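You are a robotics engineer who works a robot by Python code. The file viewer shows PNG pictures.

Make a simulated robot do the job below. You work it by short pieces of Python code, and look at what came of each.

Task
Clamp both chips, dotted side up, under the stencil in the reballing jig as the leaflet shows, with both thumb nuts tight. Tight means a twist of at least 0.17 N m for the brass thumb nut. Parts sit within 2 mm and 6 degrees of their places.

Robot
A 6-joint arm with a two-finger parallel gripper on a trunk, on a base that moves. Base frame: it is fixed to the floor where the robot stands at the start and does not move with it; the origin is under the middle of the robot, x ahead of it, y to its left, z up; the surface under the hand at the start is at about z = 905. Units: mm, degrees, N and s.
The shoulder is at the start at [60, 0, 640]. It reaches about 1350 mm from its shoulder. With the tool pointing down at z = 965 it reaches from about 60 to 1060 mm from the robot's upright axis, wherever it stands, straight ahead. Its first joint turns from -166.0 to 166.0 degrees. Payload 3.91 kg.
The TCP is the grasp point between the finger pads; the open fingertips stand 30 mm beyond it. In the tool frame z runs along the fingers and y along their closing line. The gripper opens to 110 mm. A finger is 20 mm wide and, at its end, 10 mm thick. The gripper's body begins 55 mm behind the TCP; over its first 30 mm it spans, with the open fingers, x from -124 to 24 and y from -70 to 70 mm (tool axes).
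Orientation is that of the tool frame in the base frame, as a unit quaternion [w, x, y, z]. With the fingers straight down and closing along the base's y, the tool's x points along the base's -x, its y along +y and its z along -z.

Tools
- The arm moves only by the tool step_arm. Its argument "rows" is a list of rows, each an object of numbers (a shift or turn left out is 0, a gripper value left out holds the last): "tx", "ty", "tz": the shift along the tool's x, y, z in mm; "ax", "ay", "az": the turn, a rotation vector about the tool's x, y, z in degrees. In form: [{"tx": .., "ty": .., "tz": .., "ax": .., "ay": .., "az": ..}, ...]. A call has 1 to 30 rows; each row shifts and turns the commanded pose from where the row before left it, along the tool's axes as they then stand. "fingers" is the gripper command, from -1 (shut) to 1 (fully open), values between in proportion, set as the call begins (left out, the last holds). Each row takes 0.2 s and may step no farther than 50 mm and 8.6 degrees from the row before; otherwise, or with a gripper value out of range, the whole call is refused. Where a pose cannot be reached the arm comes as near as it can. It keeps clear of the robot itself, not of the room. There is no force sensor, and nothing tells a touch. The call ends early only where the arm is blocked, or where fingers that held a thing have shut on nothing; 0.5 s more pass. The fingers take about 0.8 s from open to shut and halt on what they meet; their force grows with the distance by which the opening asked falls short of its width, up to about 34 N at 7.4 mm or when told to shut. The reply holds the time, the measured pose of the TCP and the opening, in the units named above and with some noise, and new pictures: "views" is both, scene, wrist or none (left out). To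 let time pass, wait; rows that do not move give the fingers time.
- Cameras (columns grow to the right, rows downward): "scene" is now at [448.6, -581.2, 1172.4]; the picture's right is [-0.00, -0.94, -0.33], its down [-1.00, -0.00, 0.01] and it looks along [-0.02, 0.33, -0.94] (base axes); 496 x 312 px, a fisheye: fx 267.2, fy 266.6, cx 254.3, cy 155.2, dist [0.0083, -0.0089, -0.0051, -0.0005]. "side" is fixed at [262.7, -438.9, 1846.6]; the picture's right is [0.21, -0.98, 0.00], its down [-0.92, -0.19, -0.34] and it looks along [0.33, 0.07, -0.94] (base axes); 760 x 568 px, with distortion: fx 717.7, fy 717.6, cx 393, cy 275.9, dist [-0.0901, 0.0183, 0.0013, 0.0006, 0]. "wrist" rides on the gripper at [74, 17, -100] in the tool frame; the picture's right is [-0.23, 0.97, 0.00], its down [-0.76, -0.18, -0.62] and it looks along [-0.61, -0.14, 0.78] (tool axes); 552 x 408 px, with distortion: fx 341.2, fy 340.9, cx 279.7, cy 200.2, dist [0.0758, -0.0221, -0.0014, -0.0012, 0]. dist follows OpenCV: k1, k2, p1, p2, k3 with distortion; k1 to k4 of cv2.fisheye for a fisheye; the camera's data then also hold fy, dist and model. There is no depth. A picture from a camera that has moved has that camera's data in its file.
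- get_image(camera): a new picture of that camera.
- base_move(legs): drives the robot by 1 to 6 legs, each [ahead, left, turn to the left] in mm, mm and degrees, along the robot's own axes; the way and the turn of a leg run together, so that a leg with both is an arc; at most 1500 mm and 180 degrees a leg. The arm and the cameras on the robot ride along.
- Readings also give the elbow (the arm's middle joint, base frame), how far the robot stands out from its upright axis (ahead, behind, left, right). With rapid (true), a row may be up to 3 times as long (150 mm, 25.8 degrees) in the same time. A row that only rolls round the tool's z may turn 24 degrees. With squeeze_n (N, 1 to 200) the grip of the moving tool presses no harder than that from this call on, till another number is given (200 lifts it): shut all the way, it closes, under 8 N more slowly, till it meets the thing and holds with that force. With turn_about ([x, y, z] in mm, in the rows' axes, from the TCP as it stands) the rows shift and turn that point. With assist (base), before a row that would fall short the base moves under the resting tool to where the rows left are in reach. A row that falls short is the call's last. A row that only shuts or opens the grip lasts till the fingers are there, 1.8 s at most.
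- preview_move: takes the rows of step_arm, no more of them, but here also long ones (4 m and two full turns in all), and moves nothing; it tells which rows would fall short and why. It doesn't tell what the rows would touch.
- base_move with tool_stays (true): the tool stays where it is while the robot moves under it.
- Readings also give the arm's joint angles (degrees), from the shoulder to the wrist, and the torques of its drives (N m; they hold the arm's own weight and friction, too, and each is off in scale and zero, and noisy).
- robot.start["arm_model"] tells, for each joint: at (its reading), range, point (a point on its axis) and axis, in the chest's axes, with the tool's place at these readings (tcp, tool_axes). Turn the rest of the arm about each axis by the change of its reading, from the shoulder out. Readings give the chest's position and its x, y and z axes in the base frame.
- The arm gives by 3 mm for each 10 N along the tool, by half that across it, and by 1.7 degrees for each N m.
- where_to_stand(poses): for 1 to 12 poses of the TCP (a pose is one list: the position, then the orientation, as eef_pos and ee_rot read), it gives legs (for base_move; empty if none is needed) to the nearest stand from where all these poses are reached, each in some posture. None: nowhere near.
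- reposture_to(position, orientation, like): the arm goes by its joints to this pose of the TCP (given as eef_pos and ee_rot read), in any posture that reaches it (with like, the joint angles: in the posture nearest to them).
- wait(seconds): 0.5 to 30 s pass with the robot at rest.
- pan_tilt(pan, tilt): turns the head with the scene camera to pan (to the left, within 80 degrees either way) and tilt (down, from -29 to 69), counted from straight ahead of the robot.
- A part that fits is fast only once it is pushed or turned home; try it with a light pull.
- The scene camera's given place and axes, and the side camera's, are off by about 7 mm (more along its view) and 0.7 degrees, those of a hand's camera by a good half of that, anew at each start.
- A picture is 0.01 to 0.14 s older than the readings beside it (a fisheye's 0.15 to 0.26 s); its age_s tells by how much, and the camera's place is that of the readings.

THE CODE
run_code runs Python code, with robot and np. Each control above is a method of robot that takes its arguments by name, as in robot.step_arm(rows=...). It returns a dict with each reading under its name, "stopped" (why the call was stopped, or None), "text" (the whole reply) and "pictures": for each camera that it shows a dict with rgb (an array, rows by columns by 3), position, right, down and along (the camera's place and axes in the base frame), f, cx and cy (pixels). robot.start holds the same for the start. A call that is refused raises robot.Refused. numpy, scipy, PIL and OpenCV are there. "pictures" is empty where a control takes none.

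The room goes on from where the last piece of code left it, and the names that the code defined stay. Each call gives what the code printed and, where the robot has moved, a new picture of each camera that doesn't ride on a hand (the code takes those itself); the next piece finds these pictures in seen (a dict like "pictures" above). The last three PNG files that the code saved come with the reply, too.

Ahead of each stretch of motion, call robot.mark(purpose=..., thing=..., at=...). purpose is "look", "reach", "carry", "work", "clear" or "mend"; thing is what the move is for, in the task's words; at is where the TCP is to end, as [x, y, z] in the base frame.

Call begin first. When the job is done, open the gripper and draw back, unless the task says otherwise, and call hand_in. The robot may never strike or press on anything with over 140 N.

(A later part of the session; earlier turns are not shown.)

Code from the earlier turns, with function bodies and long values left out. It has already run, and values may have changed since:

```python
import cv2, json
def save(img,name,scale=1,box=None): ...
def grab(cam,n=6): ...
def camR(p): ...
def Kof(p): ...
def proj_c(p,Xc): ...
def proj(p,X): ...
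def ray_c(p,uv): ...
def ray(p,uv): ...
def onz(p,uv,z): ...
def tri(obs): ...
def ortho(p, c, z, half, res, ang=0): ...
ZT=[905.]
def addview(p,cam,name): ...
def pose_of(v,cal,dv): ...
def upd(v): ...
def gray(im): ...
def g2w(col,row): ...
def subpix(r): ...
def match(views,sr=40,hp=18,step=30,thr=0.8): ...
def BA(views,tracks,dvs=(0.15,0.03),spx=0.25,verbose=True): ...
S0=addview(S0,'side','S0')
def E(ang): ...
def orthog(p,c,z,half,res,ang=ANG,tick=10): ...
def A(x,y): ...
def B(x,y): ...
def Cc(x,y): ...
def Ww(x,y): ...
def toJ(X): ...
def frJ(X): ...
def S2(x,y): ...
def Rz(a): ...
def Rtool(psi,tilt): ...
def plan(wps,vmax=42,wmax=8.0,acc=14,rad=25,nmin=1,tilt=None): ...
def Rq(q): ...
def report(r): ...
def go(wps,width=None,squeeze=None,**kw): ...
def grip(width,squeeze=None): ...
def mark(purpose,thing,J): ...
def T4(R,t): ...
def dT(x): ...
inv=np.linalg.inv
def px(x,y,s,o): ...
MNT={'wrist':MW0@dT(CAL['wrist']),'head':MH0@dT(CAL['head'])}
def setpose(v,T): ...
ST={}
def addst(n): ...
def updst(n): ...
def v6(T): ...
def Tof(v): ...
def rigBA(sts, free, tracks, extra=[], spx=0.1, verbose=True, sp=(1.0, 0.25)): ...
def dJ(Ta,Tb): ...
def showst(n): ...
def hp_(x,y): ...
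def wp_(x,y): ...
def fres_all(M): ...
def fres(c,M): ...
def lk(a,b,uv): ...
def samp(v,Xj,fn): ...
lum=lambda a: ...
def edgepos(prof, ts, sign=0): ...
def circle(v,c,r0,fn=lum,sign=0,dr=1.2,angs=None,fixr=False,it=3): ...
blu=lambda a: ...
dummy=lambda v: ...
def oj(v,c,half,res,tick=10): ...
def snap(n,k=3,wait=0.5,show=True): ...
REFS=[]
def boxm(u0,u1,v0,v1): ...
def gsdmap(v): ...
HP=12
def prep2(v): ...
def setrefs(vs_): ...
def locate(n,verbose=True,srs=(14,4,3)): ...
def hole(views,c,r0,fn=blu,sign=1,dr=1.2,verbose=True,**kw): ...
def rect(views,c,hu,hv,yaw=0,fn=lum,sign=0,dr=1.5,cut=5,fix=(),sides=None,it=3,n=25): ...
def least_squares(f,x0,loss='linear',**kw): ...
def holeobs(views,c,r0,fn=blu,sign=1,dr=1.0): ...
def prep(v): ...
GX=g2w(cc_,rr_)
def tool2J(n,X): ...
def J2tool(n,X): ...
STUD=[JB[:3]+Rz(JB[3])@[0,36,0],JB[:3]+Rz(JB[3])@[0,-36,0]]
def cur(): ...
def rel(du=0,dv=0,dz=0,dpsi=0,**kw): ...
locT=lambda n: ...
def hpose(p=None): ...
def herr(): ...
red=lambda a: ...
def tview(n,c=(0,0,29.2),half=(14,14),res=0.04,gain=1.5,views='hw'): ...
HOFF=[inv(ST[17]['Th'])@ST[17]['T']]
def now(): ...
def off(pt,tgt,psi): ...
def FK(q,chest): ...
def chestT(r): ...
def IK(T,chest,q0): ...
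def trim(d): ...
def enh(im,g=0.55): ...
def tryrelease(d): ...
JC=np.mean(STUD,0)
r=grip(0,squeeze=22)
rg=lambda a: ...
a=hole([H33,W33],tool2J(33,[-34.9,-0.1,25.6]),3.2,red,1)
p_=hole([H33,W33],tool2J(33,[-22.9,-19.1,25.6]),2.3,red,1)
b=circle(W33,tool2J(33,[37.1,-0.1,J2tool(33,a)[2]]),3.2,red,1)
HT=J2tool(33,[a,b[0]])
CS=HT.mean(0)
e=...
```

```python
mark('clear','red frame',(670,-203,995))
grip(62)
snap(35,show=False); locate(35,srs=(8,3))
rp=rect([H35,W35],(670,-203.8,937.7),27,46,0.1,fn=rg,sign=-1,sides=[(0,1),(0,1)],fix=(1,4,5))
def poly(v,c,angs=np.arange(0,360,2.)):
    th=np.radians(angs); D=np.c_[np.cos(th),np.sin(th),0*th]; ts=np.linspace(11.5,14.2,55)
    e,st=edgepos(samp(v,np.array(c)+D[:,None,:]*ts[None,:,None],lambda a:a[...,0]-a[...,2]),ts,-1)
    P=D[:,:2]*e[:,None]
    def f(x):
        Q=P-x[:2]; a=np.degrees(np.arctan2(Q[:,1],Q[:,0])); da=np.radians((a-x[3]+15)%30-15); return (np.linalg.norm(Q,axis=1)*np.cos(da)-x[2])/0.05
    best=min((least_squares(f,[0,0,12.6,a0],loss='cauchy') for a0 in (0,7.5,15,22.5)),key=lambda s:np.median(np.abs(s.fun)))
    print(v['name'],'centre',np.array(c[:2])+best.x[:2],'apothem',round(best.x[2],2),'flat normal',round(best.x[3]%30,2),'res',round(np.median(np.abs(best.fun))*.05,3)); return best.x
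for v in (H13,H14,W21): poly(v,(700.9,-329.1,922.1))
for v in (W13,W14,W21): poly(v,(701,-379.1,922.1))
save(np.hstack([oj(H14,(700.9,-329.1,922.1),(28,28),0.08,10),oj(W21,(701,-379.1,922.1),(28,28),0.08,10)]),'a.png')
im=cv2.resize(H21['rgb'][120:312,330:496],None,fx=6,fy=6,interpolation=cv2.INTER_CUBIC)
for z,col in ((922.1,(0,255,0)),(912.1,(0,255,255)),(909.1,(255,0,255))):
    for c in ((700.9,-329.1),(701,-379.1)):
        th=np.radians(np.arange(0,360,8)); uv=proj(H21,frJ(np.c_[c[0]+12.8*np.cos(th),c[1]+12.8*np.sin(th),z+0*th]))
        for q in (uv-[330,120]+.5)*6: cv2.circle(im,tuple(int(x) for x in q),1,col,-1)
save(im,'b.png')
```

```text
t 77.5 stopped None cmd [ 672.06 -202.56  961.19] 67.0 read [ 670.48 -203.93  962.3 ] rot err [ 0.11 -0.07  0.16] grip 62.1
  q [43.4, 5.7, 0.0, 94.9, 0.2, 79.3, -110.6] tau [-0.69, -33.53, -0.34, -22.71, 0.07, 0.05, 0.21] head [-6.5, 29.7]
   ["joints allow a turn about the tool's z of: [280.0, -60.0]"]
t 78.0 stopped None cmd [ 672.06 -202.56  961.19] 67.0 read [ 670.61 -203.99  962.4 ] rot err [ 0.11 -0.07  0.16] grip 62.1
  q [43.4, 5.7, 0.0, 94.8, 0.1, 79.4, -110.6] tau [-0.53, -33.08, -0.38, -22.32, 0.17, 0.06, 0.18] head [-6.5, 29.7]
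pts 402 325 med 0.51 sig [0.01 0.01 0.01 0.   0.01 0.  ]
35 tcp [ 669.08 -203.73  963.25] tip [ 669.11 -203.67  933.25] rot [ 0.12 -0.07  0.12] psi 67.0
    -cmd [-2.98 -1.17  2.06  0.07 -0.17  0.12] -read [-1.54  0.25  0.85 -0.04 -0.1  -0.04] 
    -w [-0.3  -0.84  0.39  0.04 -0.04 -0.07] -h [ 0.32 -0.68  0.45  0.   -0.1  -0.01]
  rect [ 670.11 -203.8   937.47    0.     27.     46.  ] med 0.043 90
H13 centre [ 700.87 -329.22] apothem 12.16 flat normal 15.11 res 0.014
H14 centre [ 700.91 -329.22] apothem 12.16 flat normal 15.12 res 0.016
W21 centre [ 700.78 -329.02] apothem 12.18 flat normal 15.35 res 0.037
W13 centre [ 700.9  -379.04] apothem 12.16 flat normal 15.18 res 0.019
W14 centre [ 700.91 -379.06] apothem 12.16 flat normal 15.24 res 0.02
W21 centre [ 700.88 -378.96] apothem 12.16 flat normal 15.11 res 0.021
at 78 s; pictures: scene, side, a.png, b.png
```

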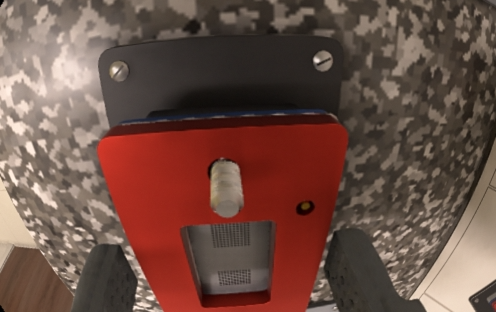

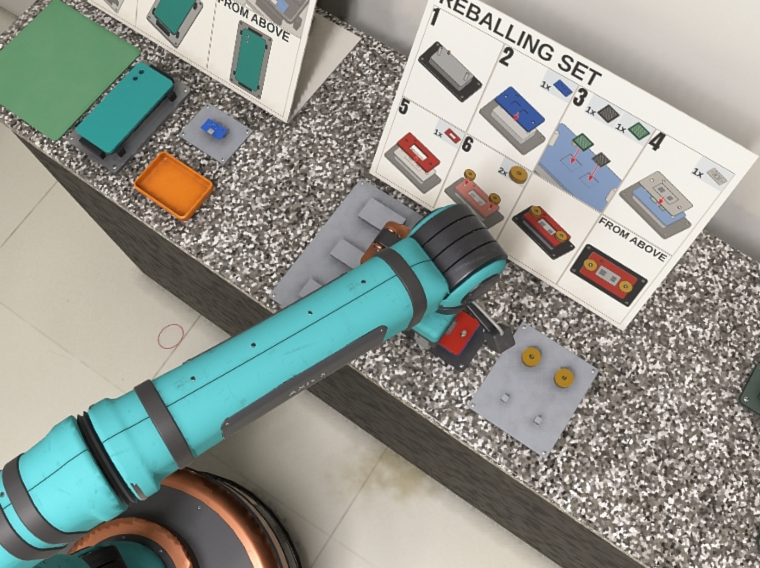

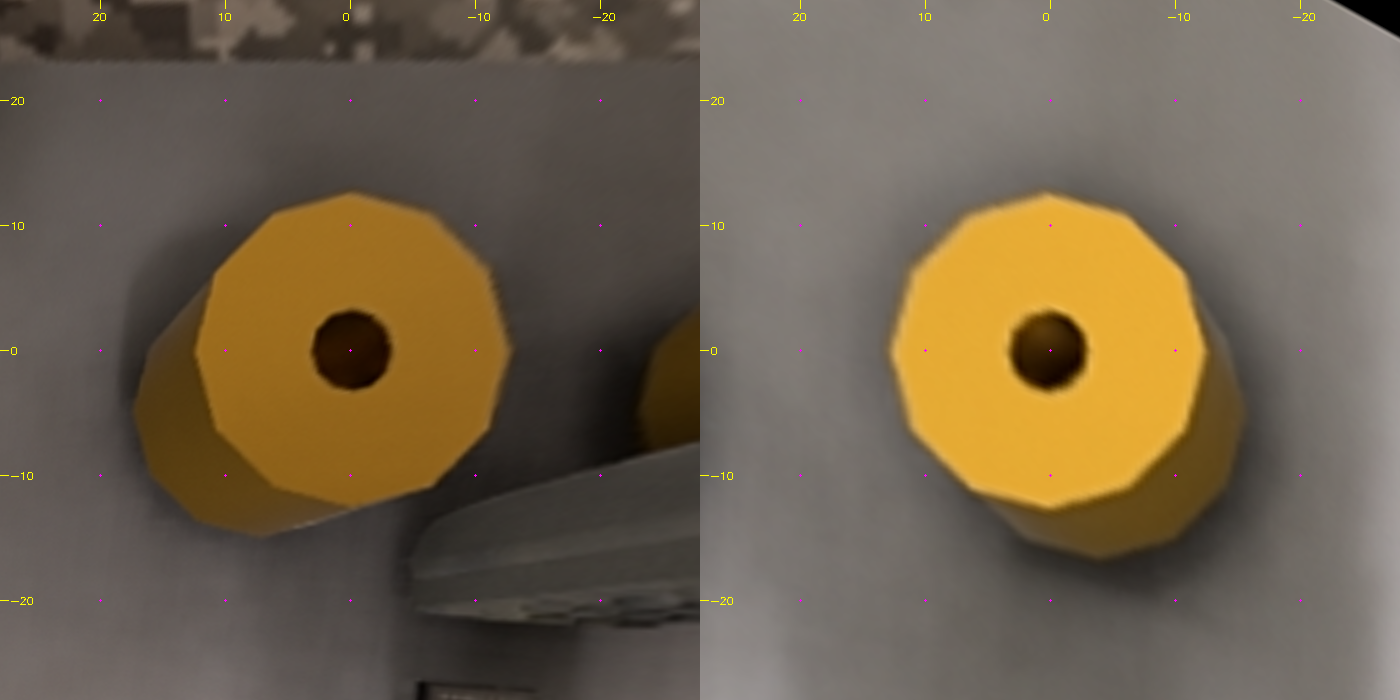

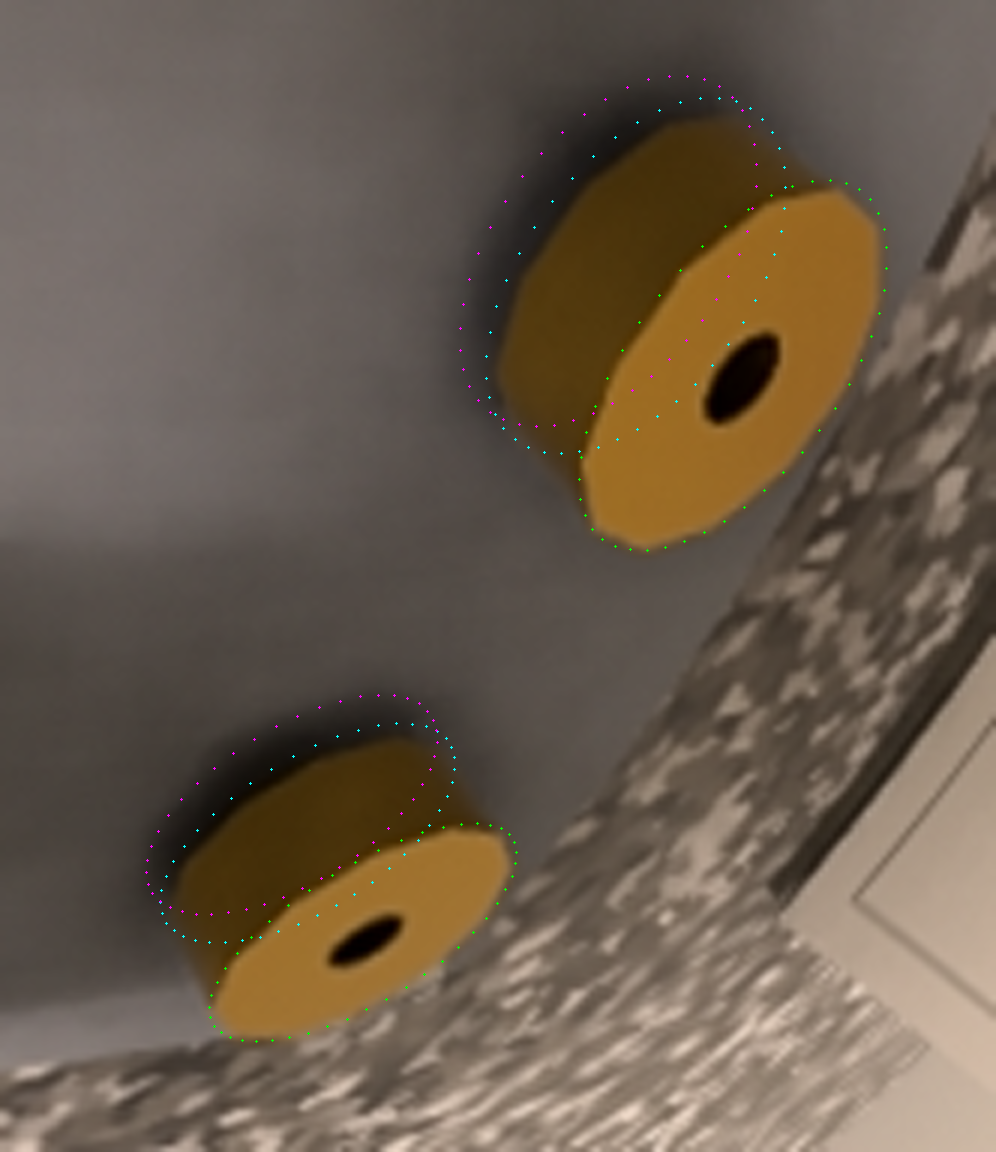

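```python
NUT=[np.array([700.88,-329.15,922.1]),np.array([700.9,-379.03,922.1])]
mark('reach','first brass thumb nut',(700.9,-329.15,946))
wps=[(672.06,-202.6,975,67),(673,-206,998,68),(702.6,-329.1,990,112.1),(702.6,-329.1,944.2,112.1)]
go(wps[:1]+[(672.5,-204,986,67)],acc=10,rad=8)
go([(680,-236,996,80),(702.6,-329.1,985,112.1),(702.6,-329.1,944.2,112.1)],width=36,rad=25,acc=9,vmax=36)
snap(36); locate(36); HOFF[0]=inv(ST[36]['Th'])@ST[36]['T']; print(J2tool(36,NUT[0]))
```

```text
t 79.1 stopped None cmd [ 672.5 -204.   986. ] 67.0 read [ 669.31 -204.76  988.5 ] rot err [ 0.11 -0.07  0.16] grip 62.1
  q [43.5, 5.6, 0.0, 92.2, 0.1, 82.0, -110.6] tau [0.51, -33.12, -0.72, -22.38, 0.15, 0.1, 0.17] head [-6.5, 29.7]
   ["joints allow a turn about the tool's z of: [280.0, -60.0]"]
t 81.6 stopped None cmd [ 702.6 -329.1  944.2] 112.1 read [ 700.42 -328.21  944.5 ] rot err [0.11 0.1  0.07] grip 35.7
  q [51.7, 13.6, 0.0, 86.6, 0.1, 79.8, -164.0] tau [-0.34, -42.48, -0.66, -22.11, 0.05, 0.05, 0.26] head [-6.5, 29.7]
   ["joints allow a turn about the tool's z of: [330.0, 0.0]"]
t 82.1 stopped None cmd [ 702.6 -329.1  944.2] 112.1 read [ 700.42 -328.21  944.4 ] rot err [-0.01  0.12  0.08] grip 35.7
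  q [51.7, 13.6, 0.0, 86.6, 0.1, 79.8, -163.9] tau [-0.01, -41.93, -0.59, -22.49, 0.1, 0.07, 0.3] head [-6.5, 29.7]
pts 224 433 med 0.66 sig [0.03 0.02 0.02 0.01 0.01 0.01]
36 tcp [ 700.09 -328.3   945.44] tip [ 700.09 -328.16  915.44] rot [0.26 0.   0.07] psi 112.1
    -cmd [-2.51  0.8   1.24  0.21 -0.1   0.07] -read [-0.33 -0.08  1.04  0.22 -0.22 -0.01] 
    -w [ 0.14  0.45 -0.58  0.1  -0.12 -0.05] -h [ 0.5  -0.25  0.27  0.07 -0.14 -0.03]
[ 1.24  0.12 23.34]
at 82 s; pictures: scene, side, h.png, w.png
```

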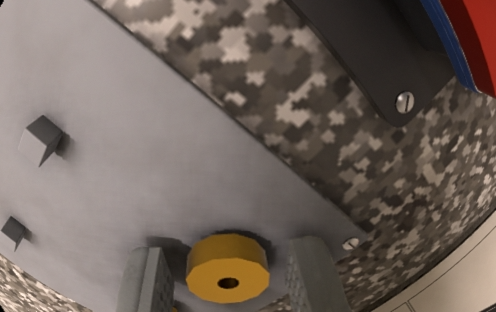

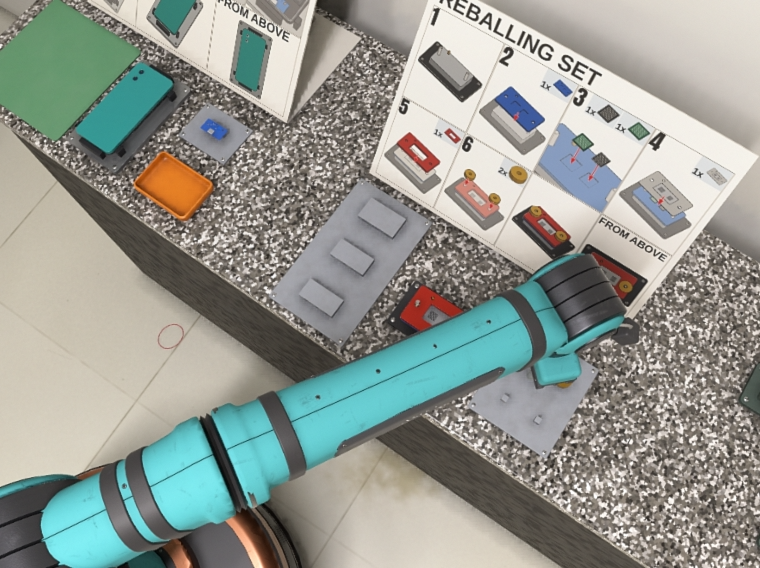

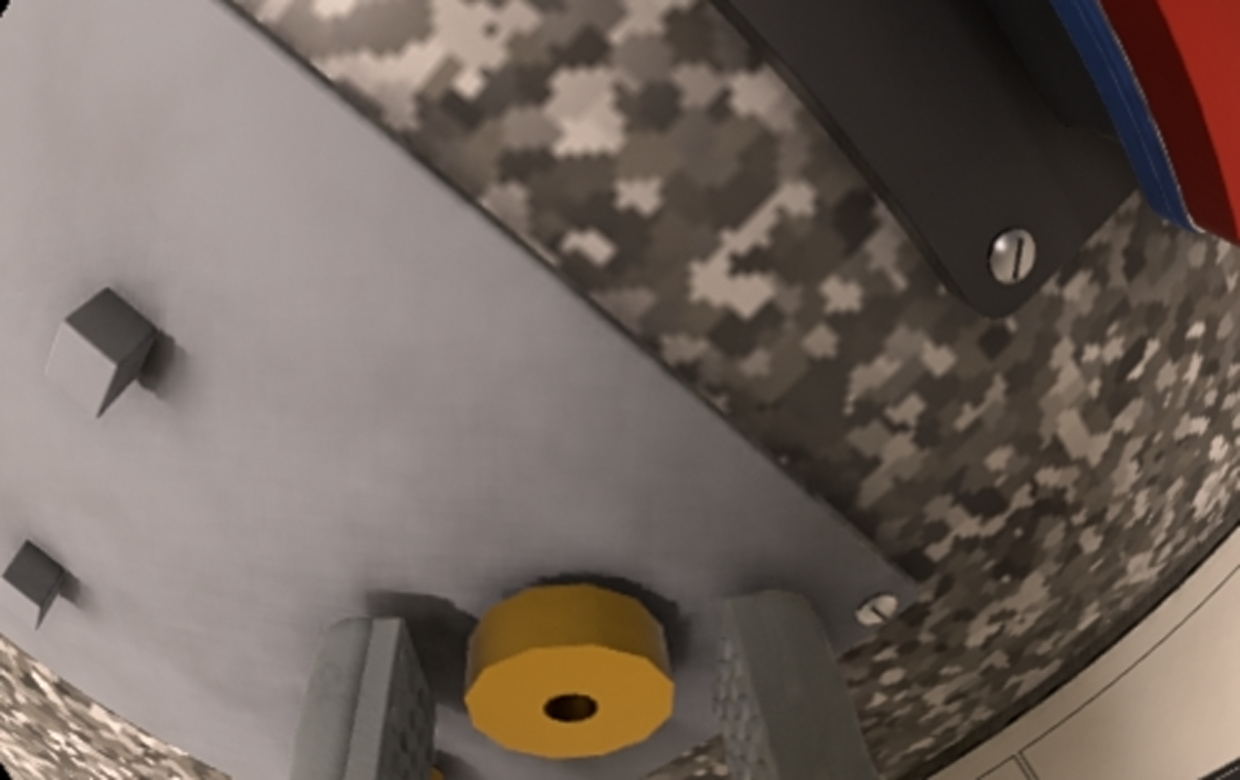

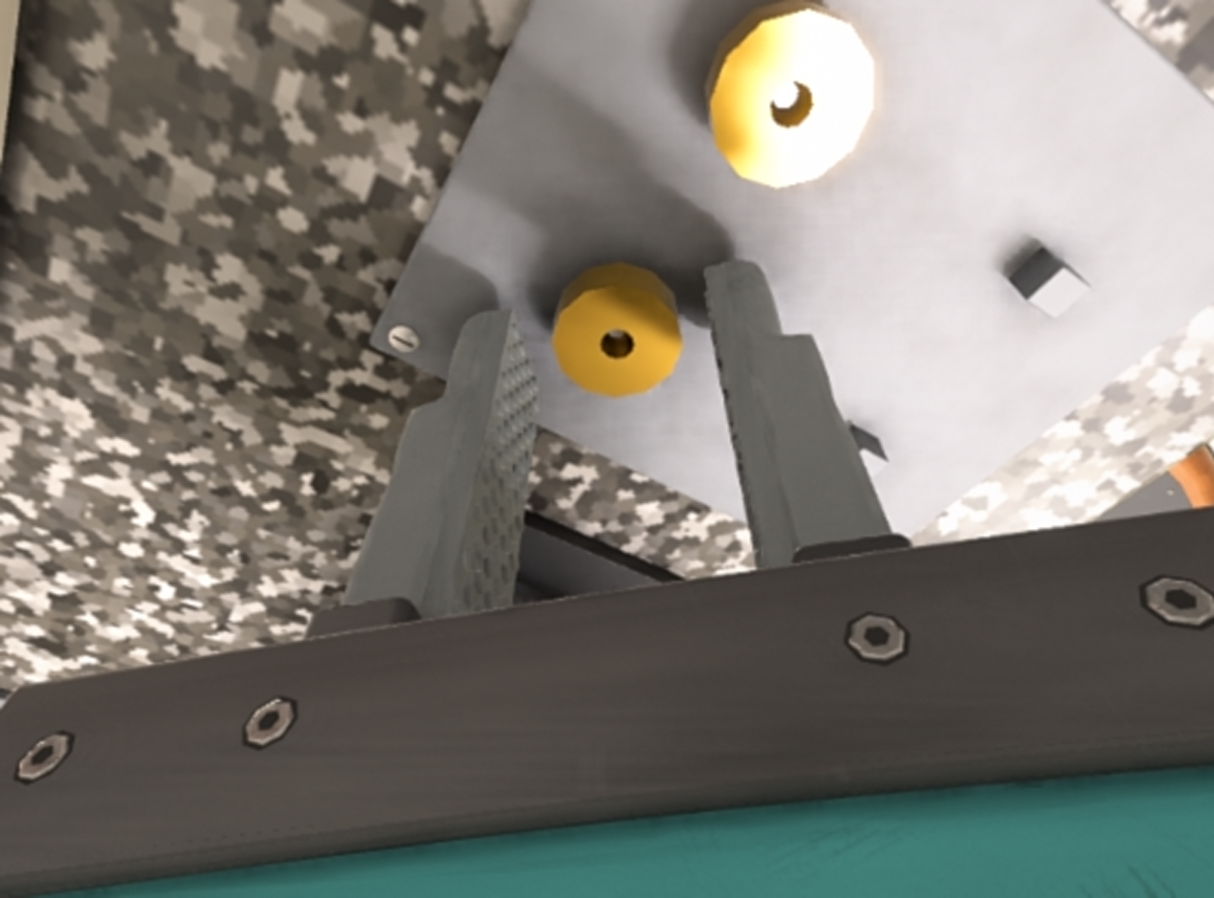

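```python
CN=np.array([0,-0.1,23.5])
trim([0.55,-0.65,0.3]); e=off(CN,NUT[0],112.15); print(e)
if np.hypot(*e[:2])>0.8:
    trim([-0.8*e[0],-0.8*e[1],0]); e=off(CN,NUT[0],112.15); print(e)
grip(0,squeeze=10)
snap(37); locate(37,srs=(8,3))
a=hole([H37,W37],NUT[0],3.15,red,1); print(J2tool(37,a))
```

```text
step [ 0.55 -0.65  0.3 ] t 82.9 None tau [-0.71, -41.48, -0.56, -22.8, 0.04, 0.15, 0.28] err [-2.67  1.29  2.34]
[-0.34  0.87  1.24  0.01]
step [ 0.27 -0.7   0.  ] t 83.7 None tau [0.38, -42.36, -0.55, -22.59, 0.11, 0.2, 0.2] err [-2.76  0.55  2.14]
[-0.15 -0.57  1.04  0.02]
t 85.3 stopped None cmd [ 703.42 -330.45  944.5 ] 112.1 read [ 701.85 -329.78  944.5 ] rot err [-0.01  0.12  0.08] grip 24.0
  q [51.8, 13.7, 0.0, 86.3, 0.1, 79.9, -164.0] tau [-0.14, -42.55, -0.55, -22.98, 0.03, 0.12, 0.24] head [-6.5, 29.7]
   ["joints allow a turn about the tool's z of: [330.0, 0.0]"]
t 85.8 stopped None cmd [ 703.42 -330.45  944.5 ] 112.1 read [ 701.99 -329.61  944.7 ] rot err [-0.01  0.12  0.08] grip 24.0
  q [51.7, 13.7, 0.0, 86.3, 0.0, 79.9, -164.0] tau [0.09, -42.45, -0.68, -22.63, 0.1, 0.12, 0.23] head [-6.5, 29.7]
pts 265 459 med 0.77 sig [0.02 0.02 0.01 0.01 0.01 0.01]
37 tcp [ 700.95 -329.91  946.91] tip [ 700.97 -329.82  916.91] rot [ 0.17 -0.03  0.06] psi 112.1
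    -cmd [-2.47  0.54  2.41  0.12 -0.13  0.06] -read [-1.04 -0.3   2.21  0.13 -0.25 -0.01] 
    -w [ 0.01 -1.68 -0.64 -0.09 -0.17  0.08] -h [ 0.47 -0.22  0.24  0.08 -0.16 -0.04]
  hole [ 700.95 -329.99  922.82] [(3.07, 0.024), (3.12, 0.022)] [array([0.4, 0. ]), array([ 0.3, -0. ])]
[ 0.1   0.12 24.09]
at 86 s; pictures: scene, side, h.png, w.png
```

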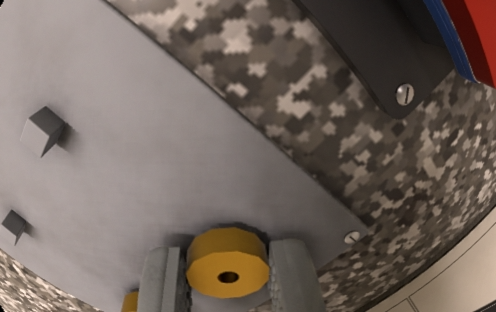

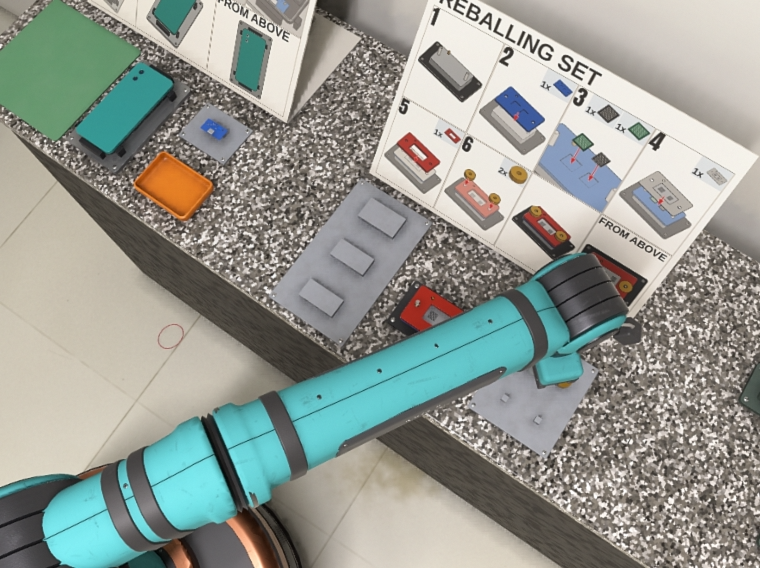

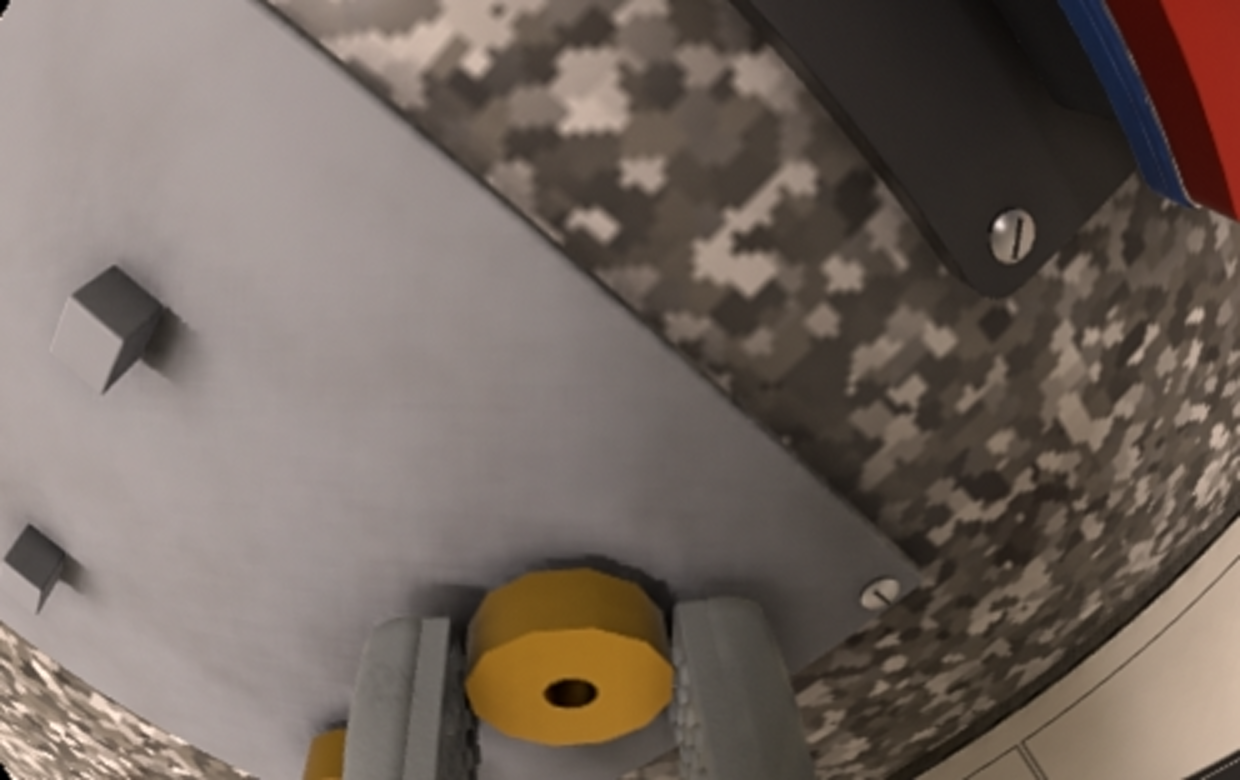

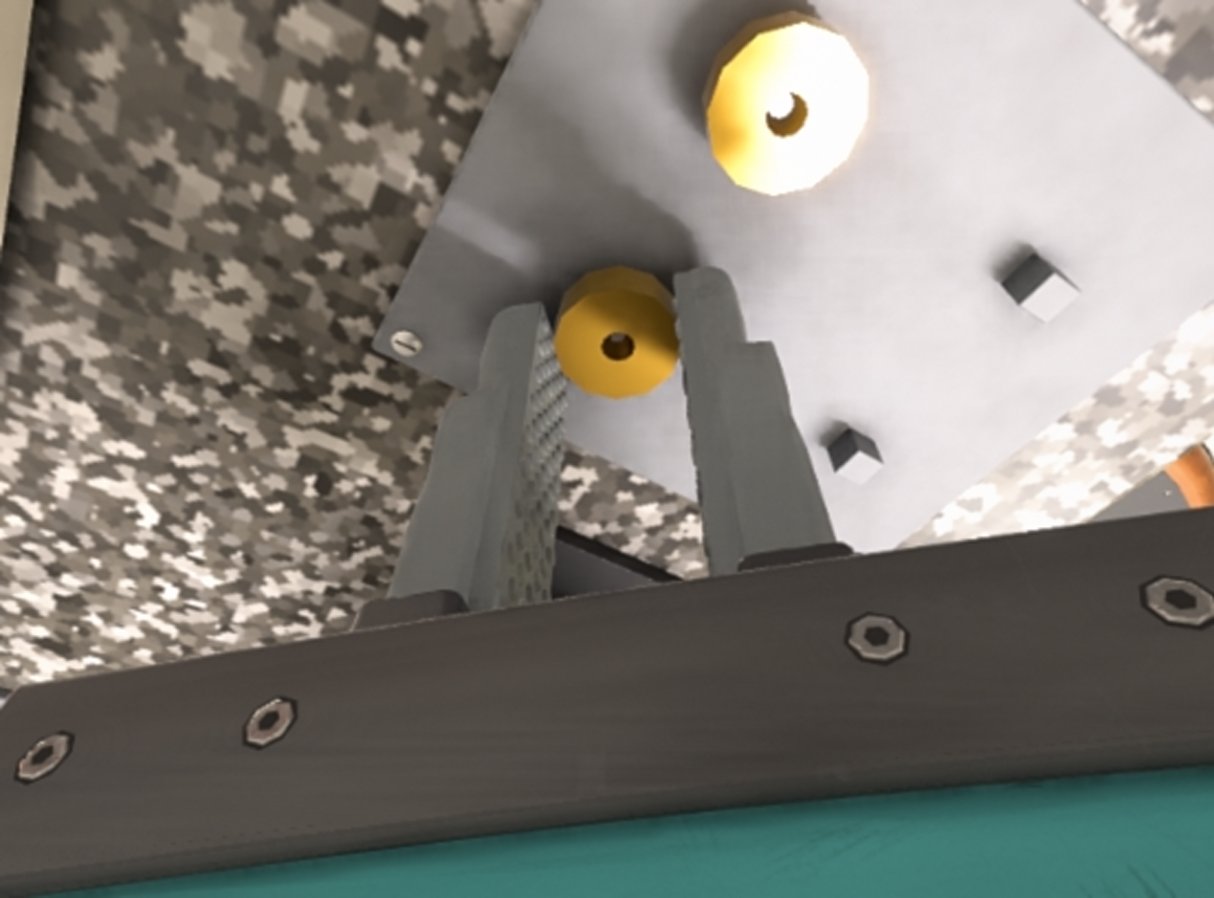

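```python
mark('carry','first brass thumb nut',(670.4,-168.2,978))
go([(703.4,-330.4,968,112.1),(700,-322,1002,113),(672.4,-168,1002,126),(672.4,-168,982.7,126)],rad=22,acc=9,vmax=36)
snap(38); locate(38); HOFF[0]=inv(ST[38]['Th'])@ST[38]['T']
a=hole([H38,W38],tool2J(38,[0.1,0.1,24.1]),3.15,red,1); CN=J2tool(38,a); print(CN, tool2J(38,CN+[0,0,9])-STUD[0]-[0,0,22])
```

```text
t 88.2 stopped None cmd [ 672.4 -168.   982.7] 126.0 read [ 670.93 -169.41  985.2 ] rot err [-0.16 -0.09 -0.  ] grip 24.0
  q [40.4, 4.6, 0.0, 93.7, -0.1, 81.5, -166.5] tau [-0.08, -32.06, -0.7, -22.04, 0.08, -0.01, 0.19] head [-6.5, 29.7]
   ["joints allow a turn about the tool's z of: [330.0, 0.0]"]
t 88.7 stopped None cmd [ 672.4 -168.   982.7] 126.0 read [ 670.89 -169.32  985.  ] rot err [-0.04  0.01 -0.  ] grip 24.0
  q [40.4, 4.7, 0.0, 93.7, 0.0, 81.6, -166.5] tau [0.66, -31.34, -0.48, -22.0, 0.09, 0.05, 0.17] head [-6.5, 29.7]
pts 368 148 med 1.59 sig [0.02 0.02 0.01 0.01 0.01 0.01]
38 tcp [ 670.49 -167.99  985.65] tip [ 670.47 -168.08  955.65] rot [-0.19  0.04 -0.06] psi 126.0
    -cmd [-1.91  0.01  2.95 -0.24 -0.06 -0.06] -read [-0.4   1.34  0.65 -0.2  -0.08 -0.05] 
    -w [-0.03  0.93 -0.47 -0.29 -0.14 -0.1 ] -h [ 0.13  1.47  0.41 -0.17 -0.08 -0.1 ]
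  hole [ 670.53 -168.4   961.75] [(3.02, 0.047), (3.12, 0.024)] [array([0.8, 0. ]), array([ 0.6, -0.1])]
[ 0.22  0.26 23.9 ] [ 0.09 -0.25  3.67]
at 89 s; pictures: scene, side, h.png, w.png
```

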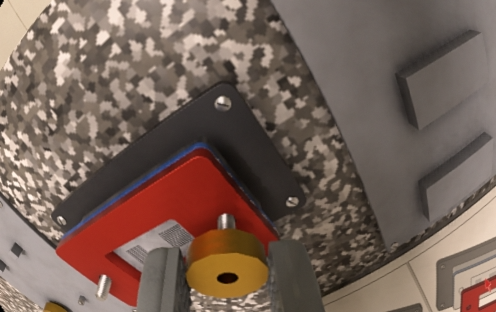

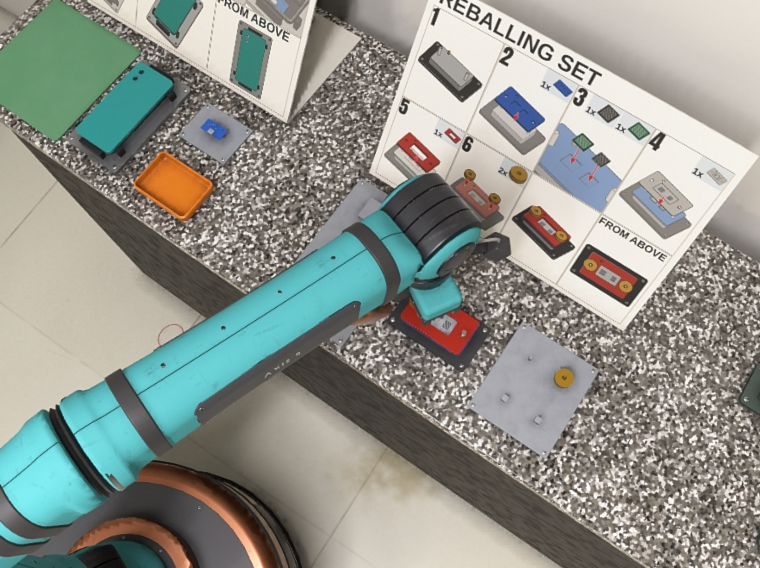

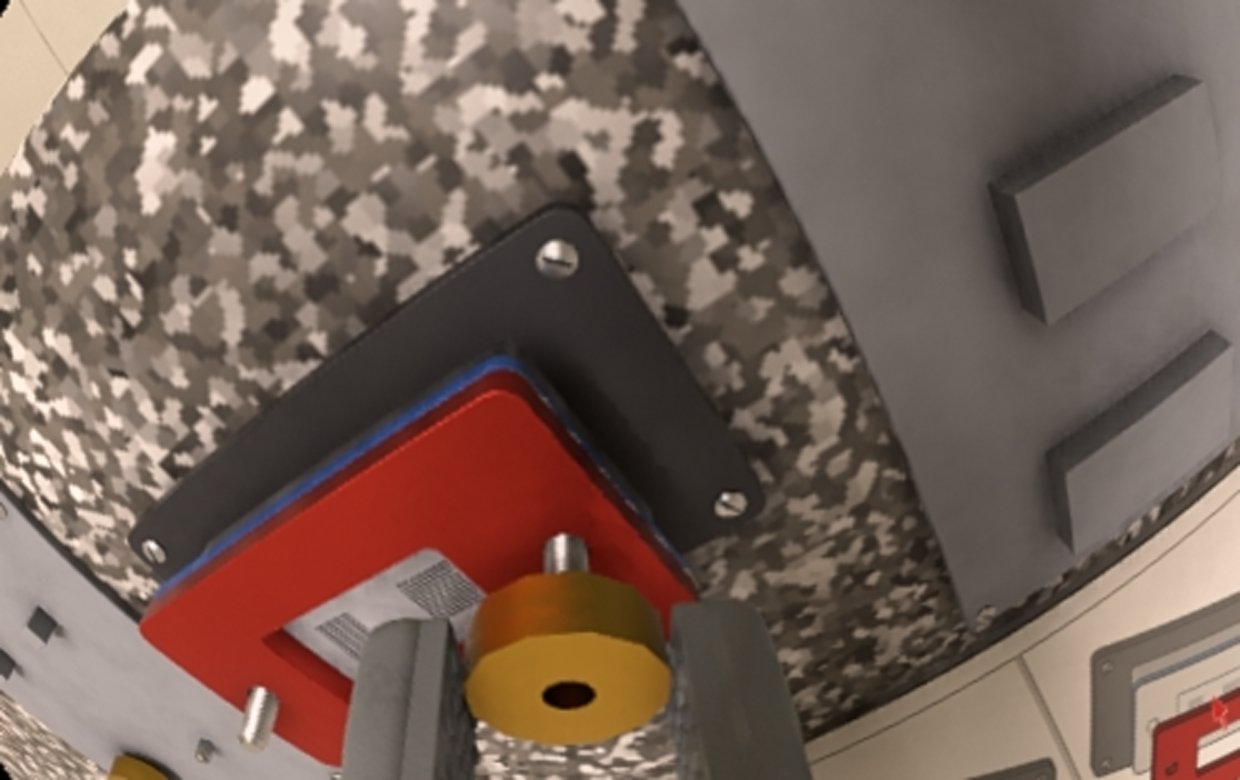

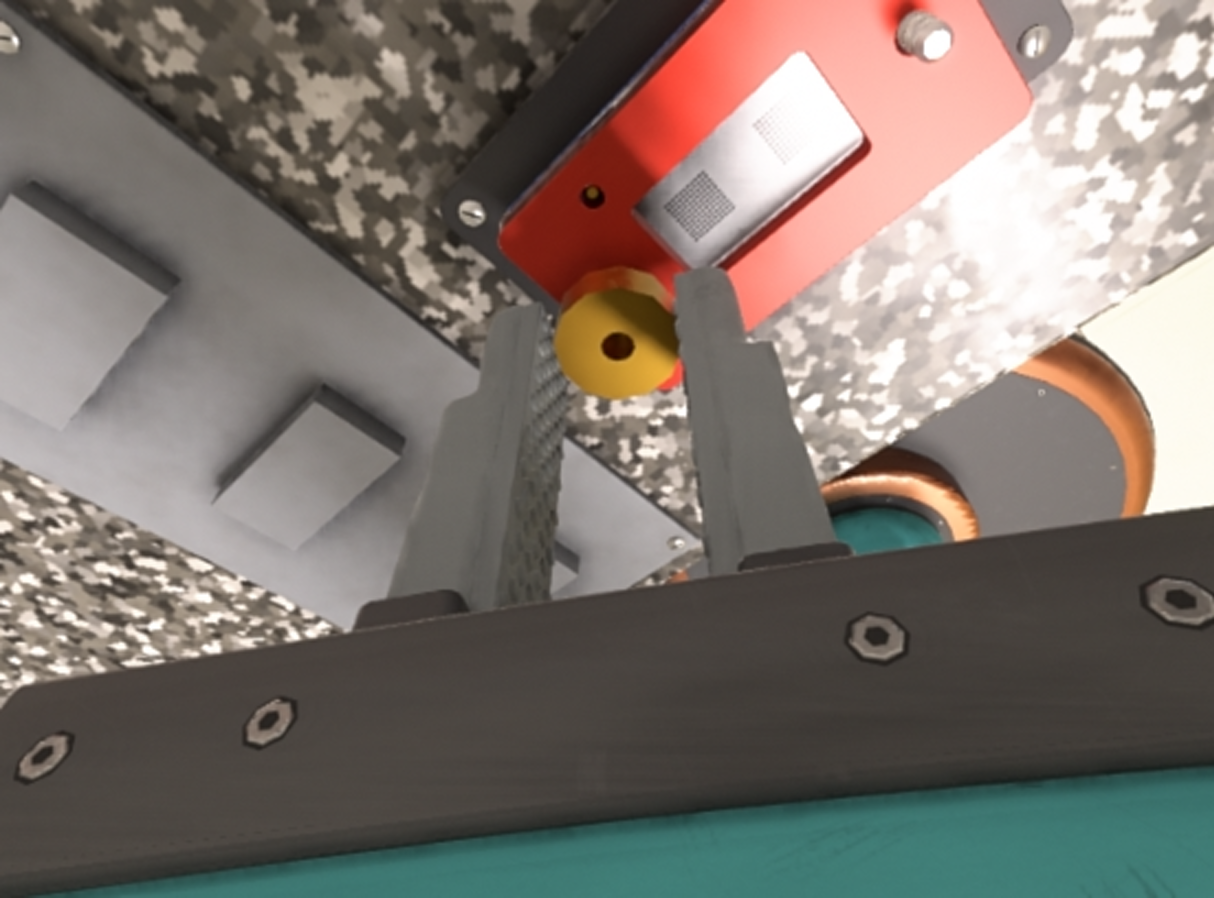

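```python
snap(39,show=False); locate(39)
for n in (35,37,38,39): print(n,{k:ST[n]['w']['read'][k] for k in ('robot x, y, heading','chest position','head pan, tilt')},ST[n]['h']['p0'],ST[n]['w']['p0'])
for a_,b_ in ((H37,H38),(H38,H39)): print([lk(a_,b_,uv)-uv for uv in (hp_(430,640),hp_(700,640),hp_(570,692))])
print([lk(H38,H39,uv)-uv for uv in (hp_(300,200),hp_(557,258))],[lk(W38,W39,uv)-uv for uv in (wp_(400,100),wp_(700,205))])
```

```text
t 89.2 stopped None cmd [ 672.4 -168.   982.7] 126.0 read [ 670.89 -169.32  985.  ] rot err [-0.04  0.01 -0.  ] grip 24.0
  q [40.5, 4.7, 0.0, 93.7, 0.0, 81.6, -166.5] tau [0.37, -31.39, -0.4, -21.8, -0.01, -0.1, 0.24] head [-6.5, 29.7]
pts 367 153 med 1.56 sig [0.02 0.02 0.02 0.01 0.01 0.01]
39 tcp [ 670.5  -168.02  985.58] tip [ 670.47 -168.1   955.58] rot [-0.15  0.06 -0.07] psi 126.0
    -cmd [-1.9  -0.02  2.88 -0.2  -0.04 -0.07] -read [-0.39  1.3   0.58 -0.16 -0.05 -0.06] 
    -w [ 0.08  0.88 -0.47 -0.28 -0.13 -0.1 ] -h [ 0.15  1.42  0.36 -0.15 -0.06 -0.1 ]
35 {'robot x, y, heading': [2.8, -2.0, -0.3], 'chest position': [61.2, -1.7, 639.8], 'head pan, tilt': [-6.5, 29.7]} [ 569.  -399.9  996.1] [ 492.  -509.9 1063.4]
37 {'robot x, y, heading': [2.8, -2.0, -0.3], 'chest position': [61.6, -2.6, 639.0], 'head pan, tilt': [-6.5, 29.7]} [ 504.9 -519.9  980. ] [ 528.7 -651.7 1047.8]
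38 {'robot x, y, heading': [2.8, -2.0, -0.3], 'chest position': [62.2, -0.7, 639.6], 'head pan, tilt': [-6.5, 29.7]} [ 526.4 -364.9 1018.5] [ 580.9 -487.9 1086.5]
39 {'robot x, y, heading': [2.8, -2.0, -0.3], 'chest position': [62.2, -0.7, 639.6], 'head pan, tilt': [-6.5, 29.7]} [ 526.4 -364.9 1018.5] [ 580.8 -487.9 1086.4]
[array([-95.94, -21.28]), array([-179.61,  -38.68]), array([-101.36,  -43.9 ])]
[array([-0.01,  0.04]), array([-0.02, -0.04]), array([ 0.02, -0.  ])]
[array([-0.09,  0.13]), array([-0.12,  0.1 ])] [array([0.02, 0.  ]), array([-0.03,  0.02])]
at 89 s; pictures: scene, side
```

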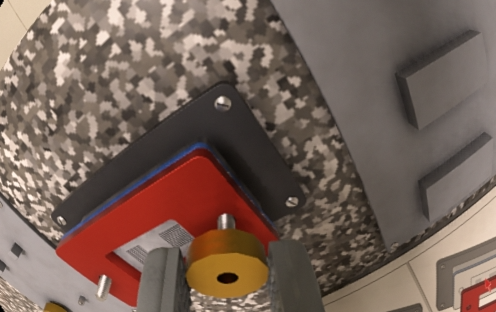

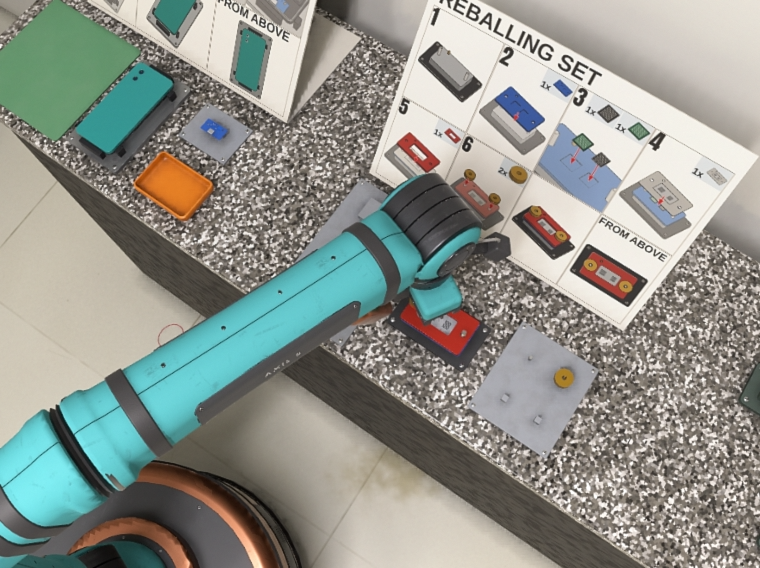

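```python
def edges(im):
    g=cv2.GaussianBlur(im.astype(np.float32),(0,0),0.7); return np.sqrt((cv2.Sobel(g,-1,1,0)**2+cv2.Sobel(g,-1,0,1)**2).sum(-1))
save(np.vstack([v['rgb'][220:312,125:335] for v in (H37,H39)]),'a.png',7)
for n in (37,39):
    for k in 'hw':
        c,r_,e=circle(ST[n][k],tool2J(n,[0.1,0.1,24.1]),3.15,red,1); print(n,k,proj(ST[n][k],frJ(c)),J2tool(n,c))
def loc1(v,sr=5):
    v=dict(v)
    for it in range(2):
        g,ok,gs=prep2(v); ok=ok&(gs<1.3); o=[]; ok[:40]=False;ok[-40:]=False;ok[:,:40]=False;ok[:,-40:]=False
        for r,c in np.argwhere(ok[::10,::10])*10:
            cand=sorted([R_ for R_ in REFS if R_[1][r,c] and R_[2][r,c]<1.7],key=lambda R_:R_[2][r,c])[:3]; best=None
            for R_ in cand:
                q=subpix(cv2.matchTemplate(R_[0][r-HP-sr:r+HP+sr+1,c-HP-sr:c+HP+sr+1],g[r-HP:r+HP+1,c-HP:c+HP+1],cv2.TM_CCOEFF_NORMED))
                if q is not None and q[2]>0.86 and (best is None or q[2]>best[2]): best=q+(R_[2][r,c],)
            if best: o.append(np.r_[g2w(np.array(c+best[0]-sr),np.array(r+best[1]-sr))[:2],(GX[r,c]-v['position'])@camR(v),1/(0.06*np.hypot(gs[r,c],best[3]))])
        o=np.array(o); T0=Tof(v)
        def f(x):
            P=T0@dT(x); d=o[:,2:5]@P[:3,:3].T; return ((P[:2,3]+d[:,:2]*((ZT[0]-P[2,3])/d[:,2])[:,None]-o[:,:2])*o[:,5:]).ravel()
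        q=least_squares(f,np.zeros(6),loss='soft_l1'); q=least_squares(f,q.x,loss='cauchy'); setpose(v,T0@dT(q.x))
    print(v['name'],len(o),np.median(np.abs(q.fun))); return Tof(v)
for n in (35,37,39):
    Th_,Tw_=loc1(ST[n]['h']),loc1(ST[n]['w']); Tt=Tw_@inv(MNT['wrist'])
    print(n,'tool by wrist - joint',dJ(Tt,ST[n]['T']),'head shift',v6(inv(MNT['head'])@inv(Tt)@Th_))
```

```text
37 h [227.88 277.12] [ 0.09  0.23 24.1 ]
37 w [280.48 157.15] [ 0.1   0.01 24.1 ]
39 h [227.02 277.87] [ 0.46  0.51 24.1 ]
39 w [280.41 157.13] [ 0.11 -0.02 24.1 ]
H35 404 0.2937434534339238
W35 326 0.22728864923773678
35 tool by wrist - joint [-0.01 -0.03  0.02 -0.01 -0.01 -0.01] head shift [-0.02 -0.09 -0.08  0.01 -0.    0.  ]
H37 272 0.43998128801895986
W37 453 0.3917189872849044
37 tool by wrist - joint [ 0.09 -0.18  0.37 -0.06  0.09  0.03] head shift [ 0.41 -1.15 -0.45  0.02  0.02  0.01]
H39 368 0.3559427542879161
W39 193 0.41012673945815525
39 tool by wrist - joint [ 0.85 -1.58  0.21  0.2   0.04  0.1 ] head shift [ 0.58 -1.26 -0.79  0.02  0.07  0.06]
at 89 s; pictures: a.png
```

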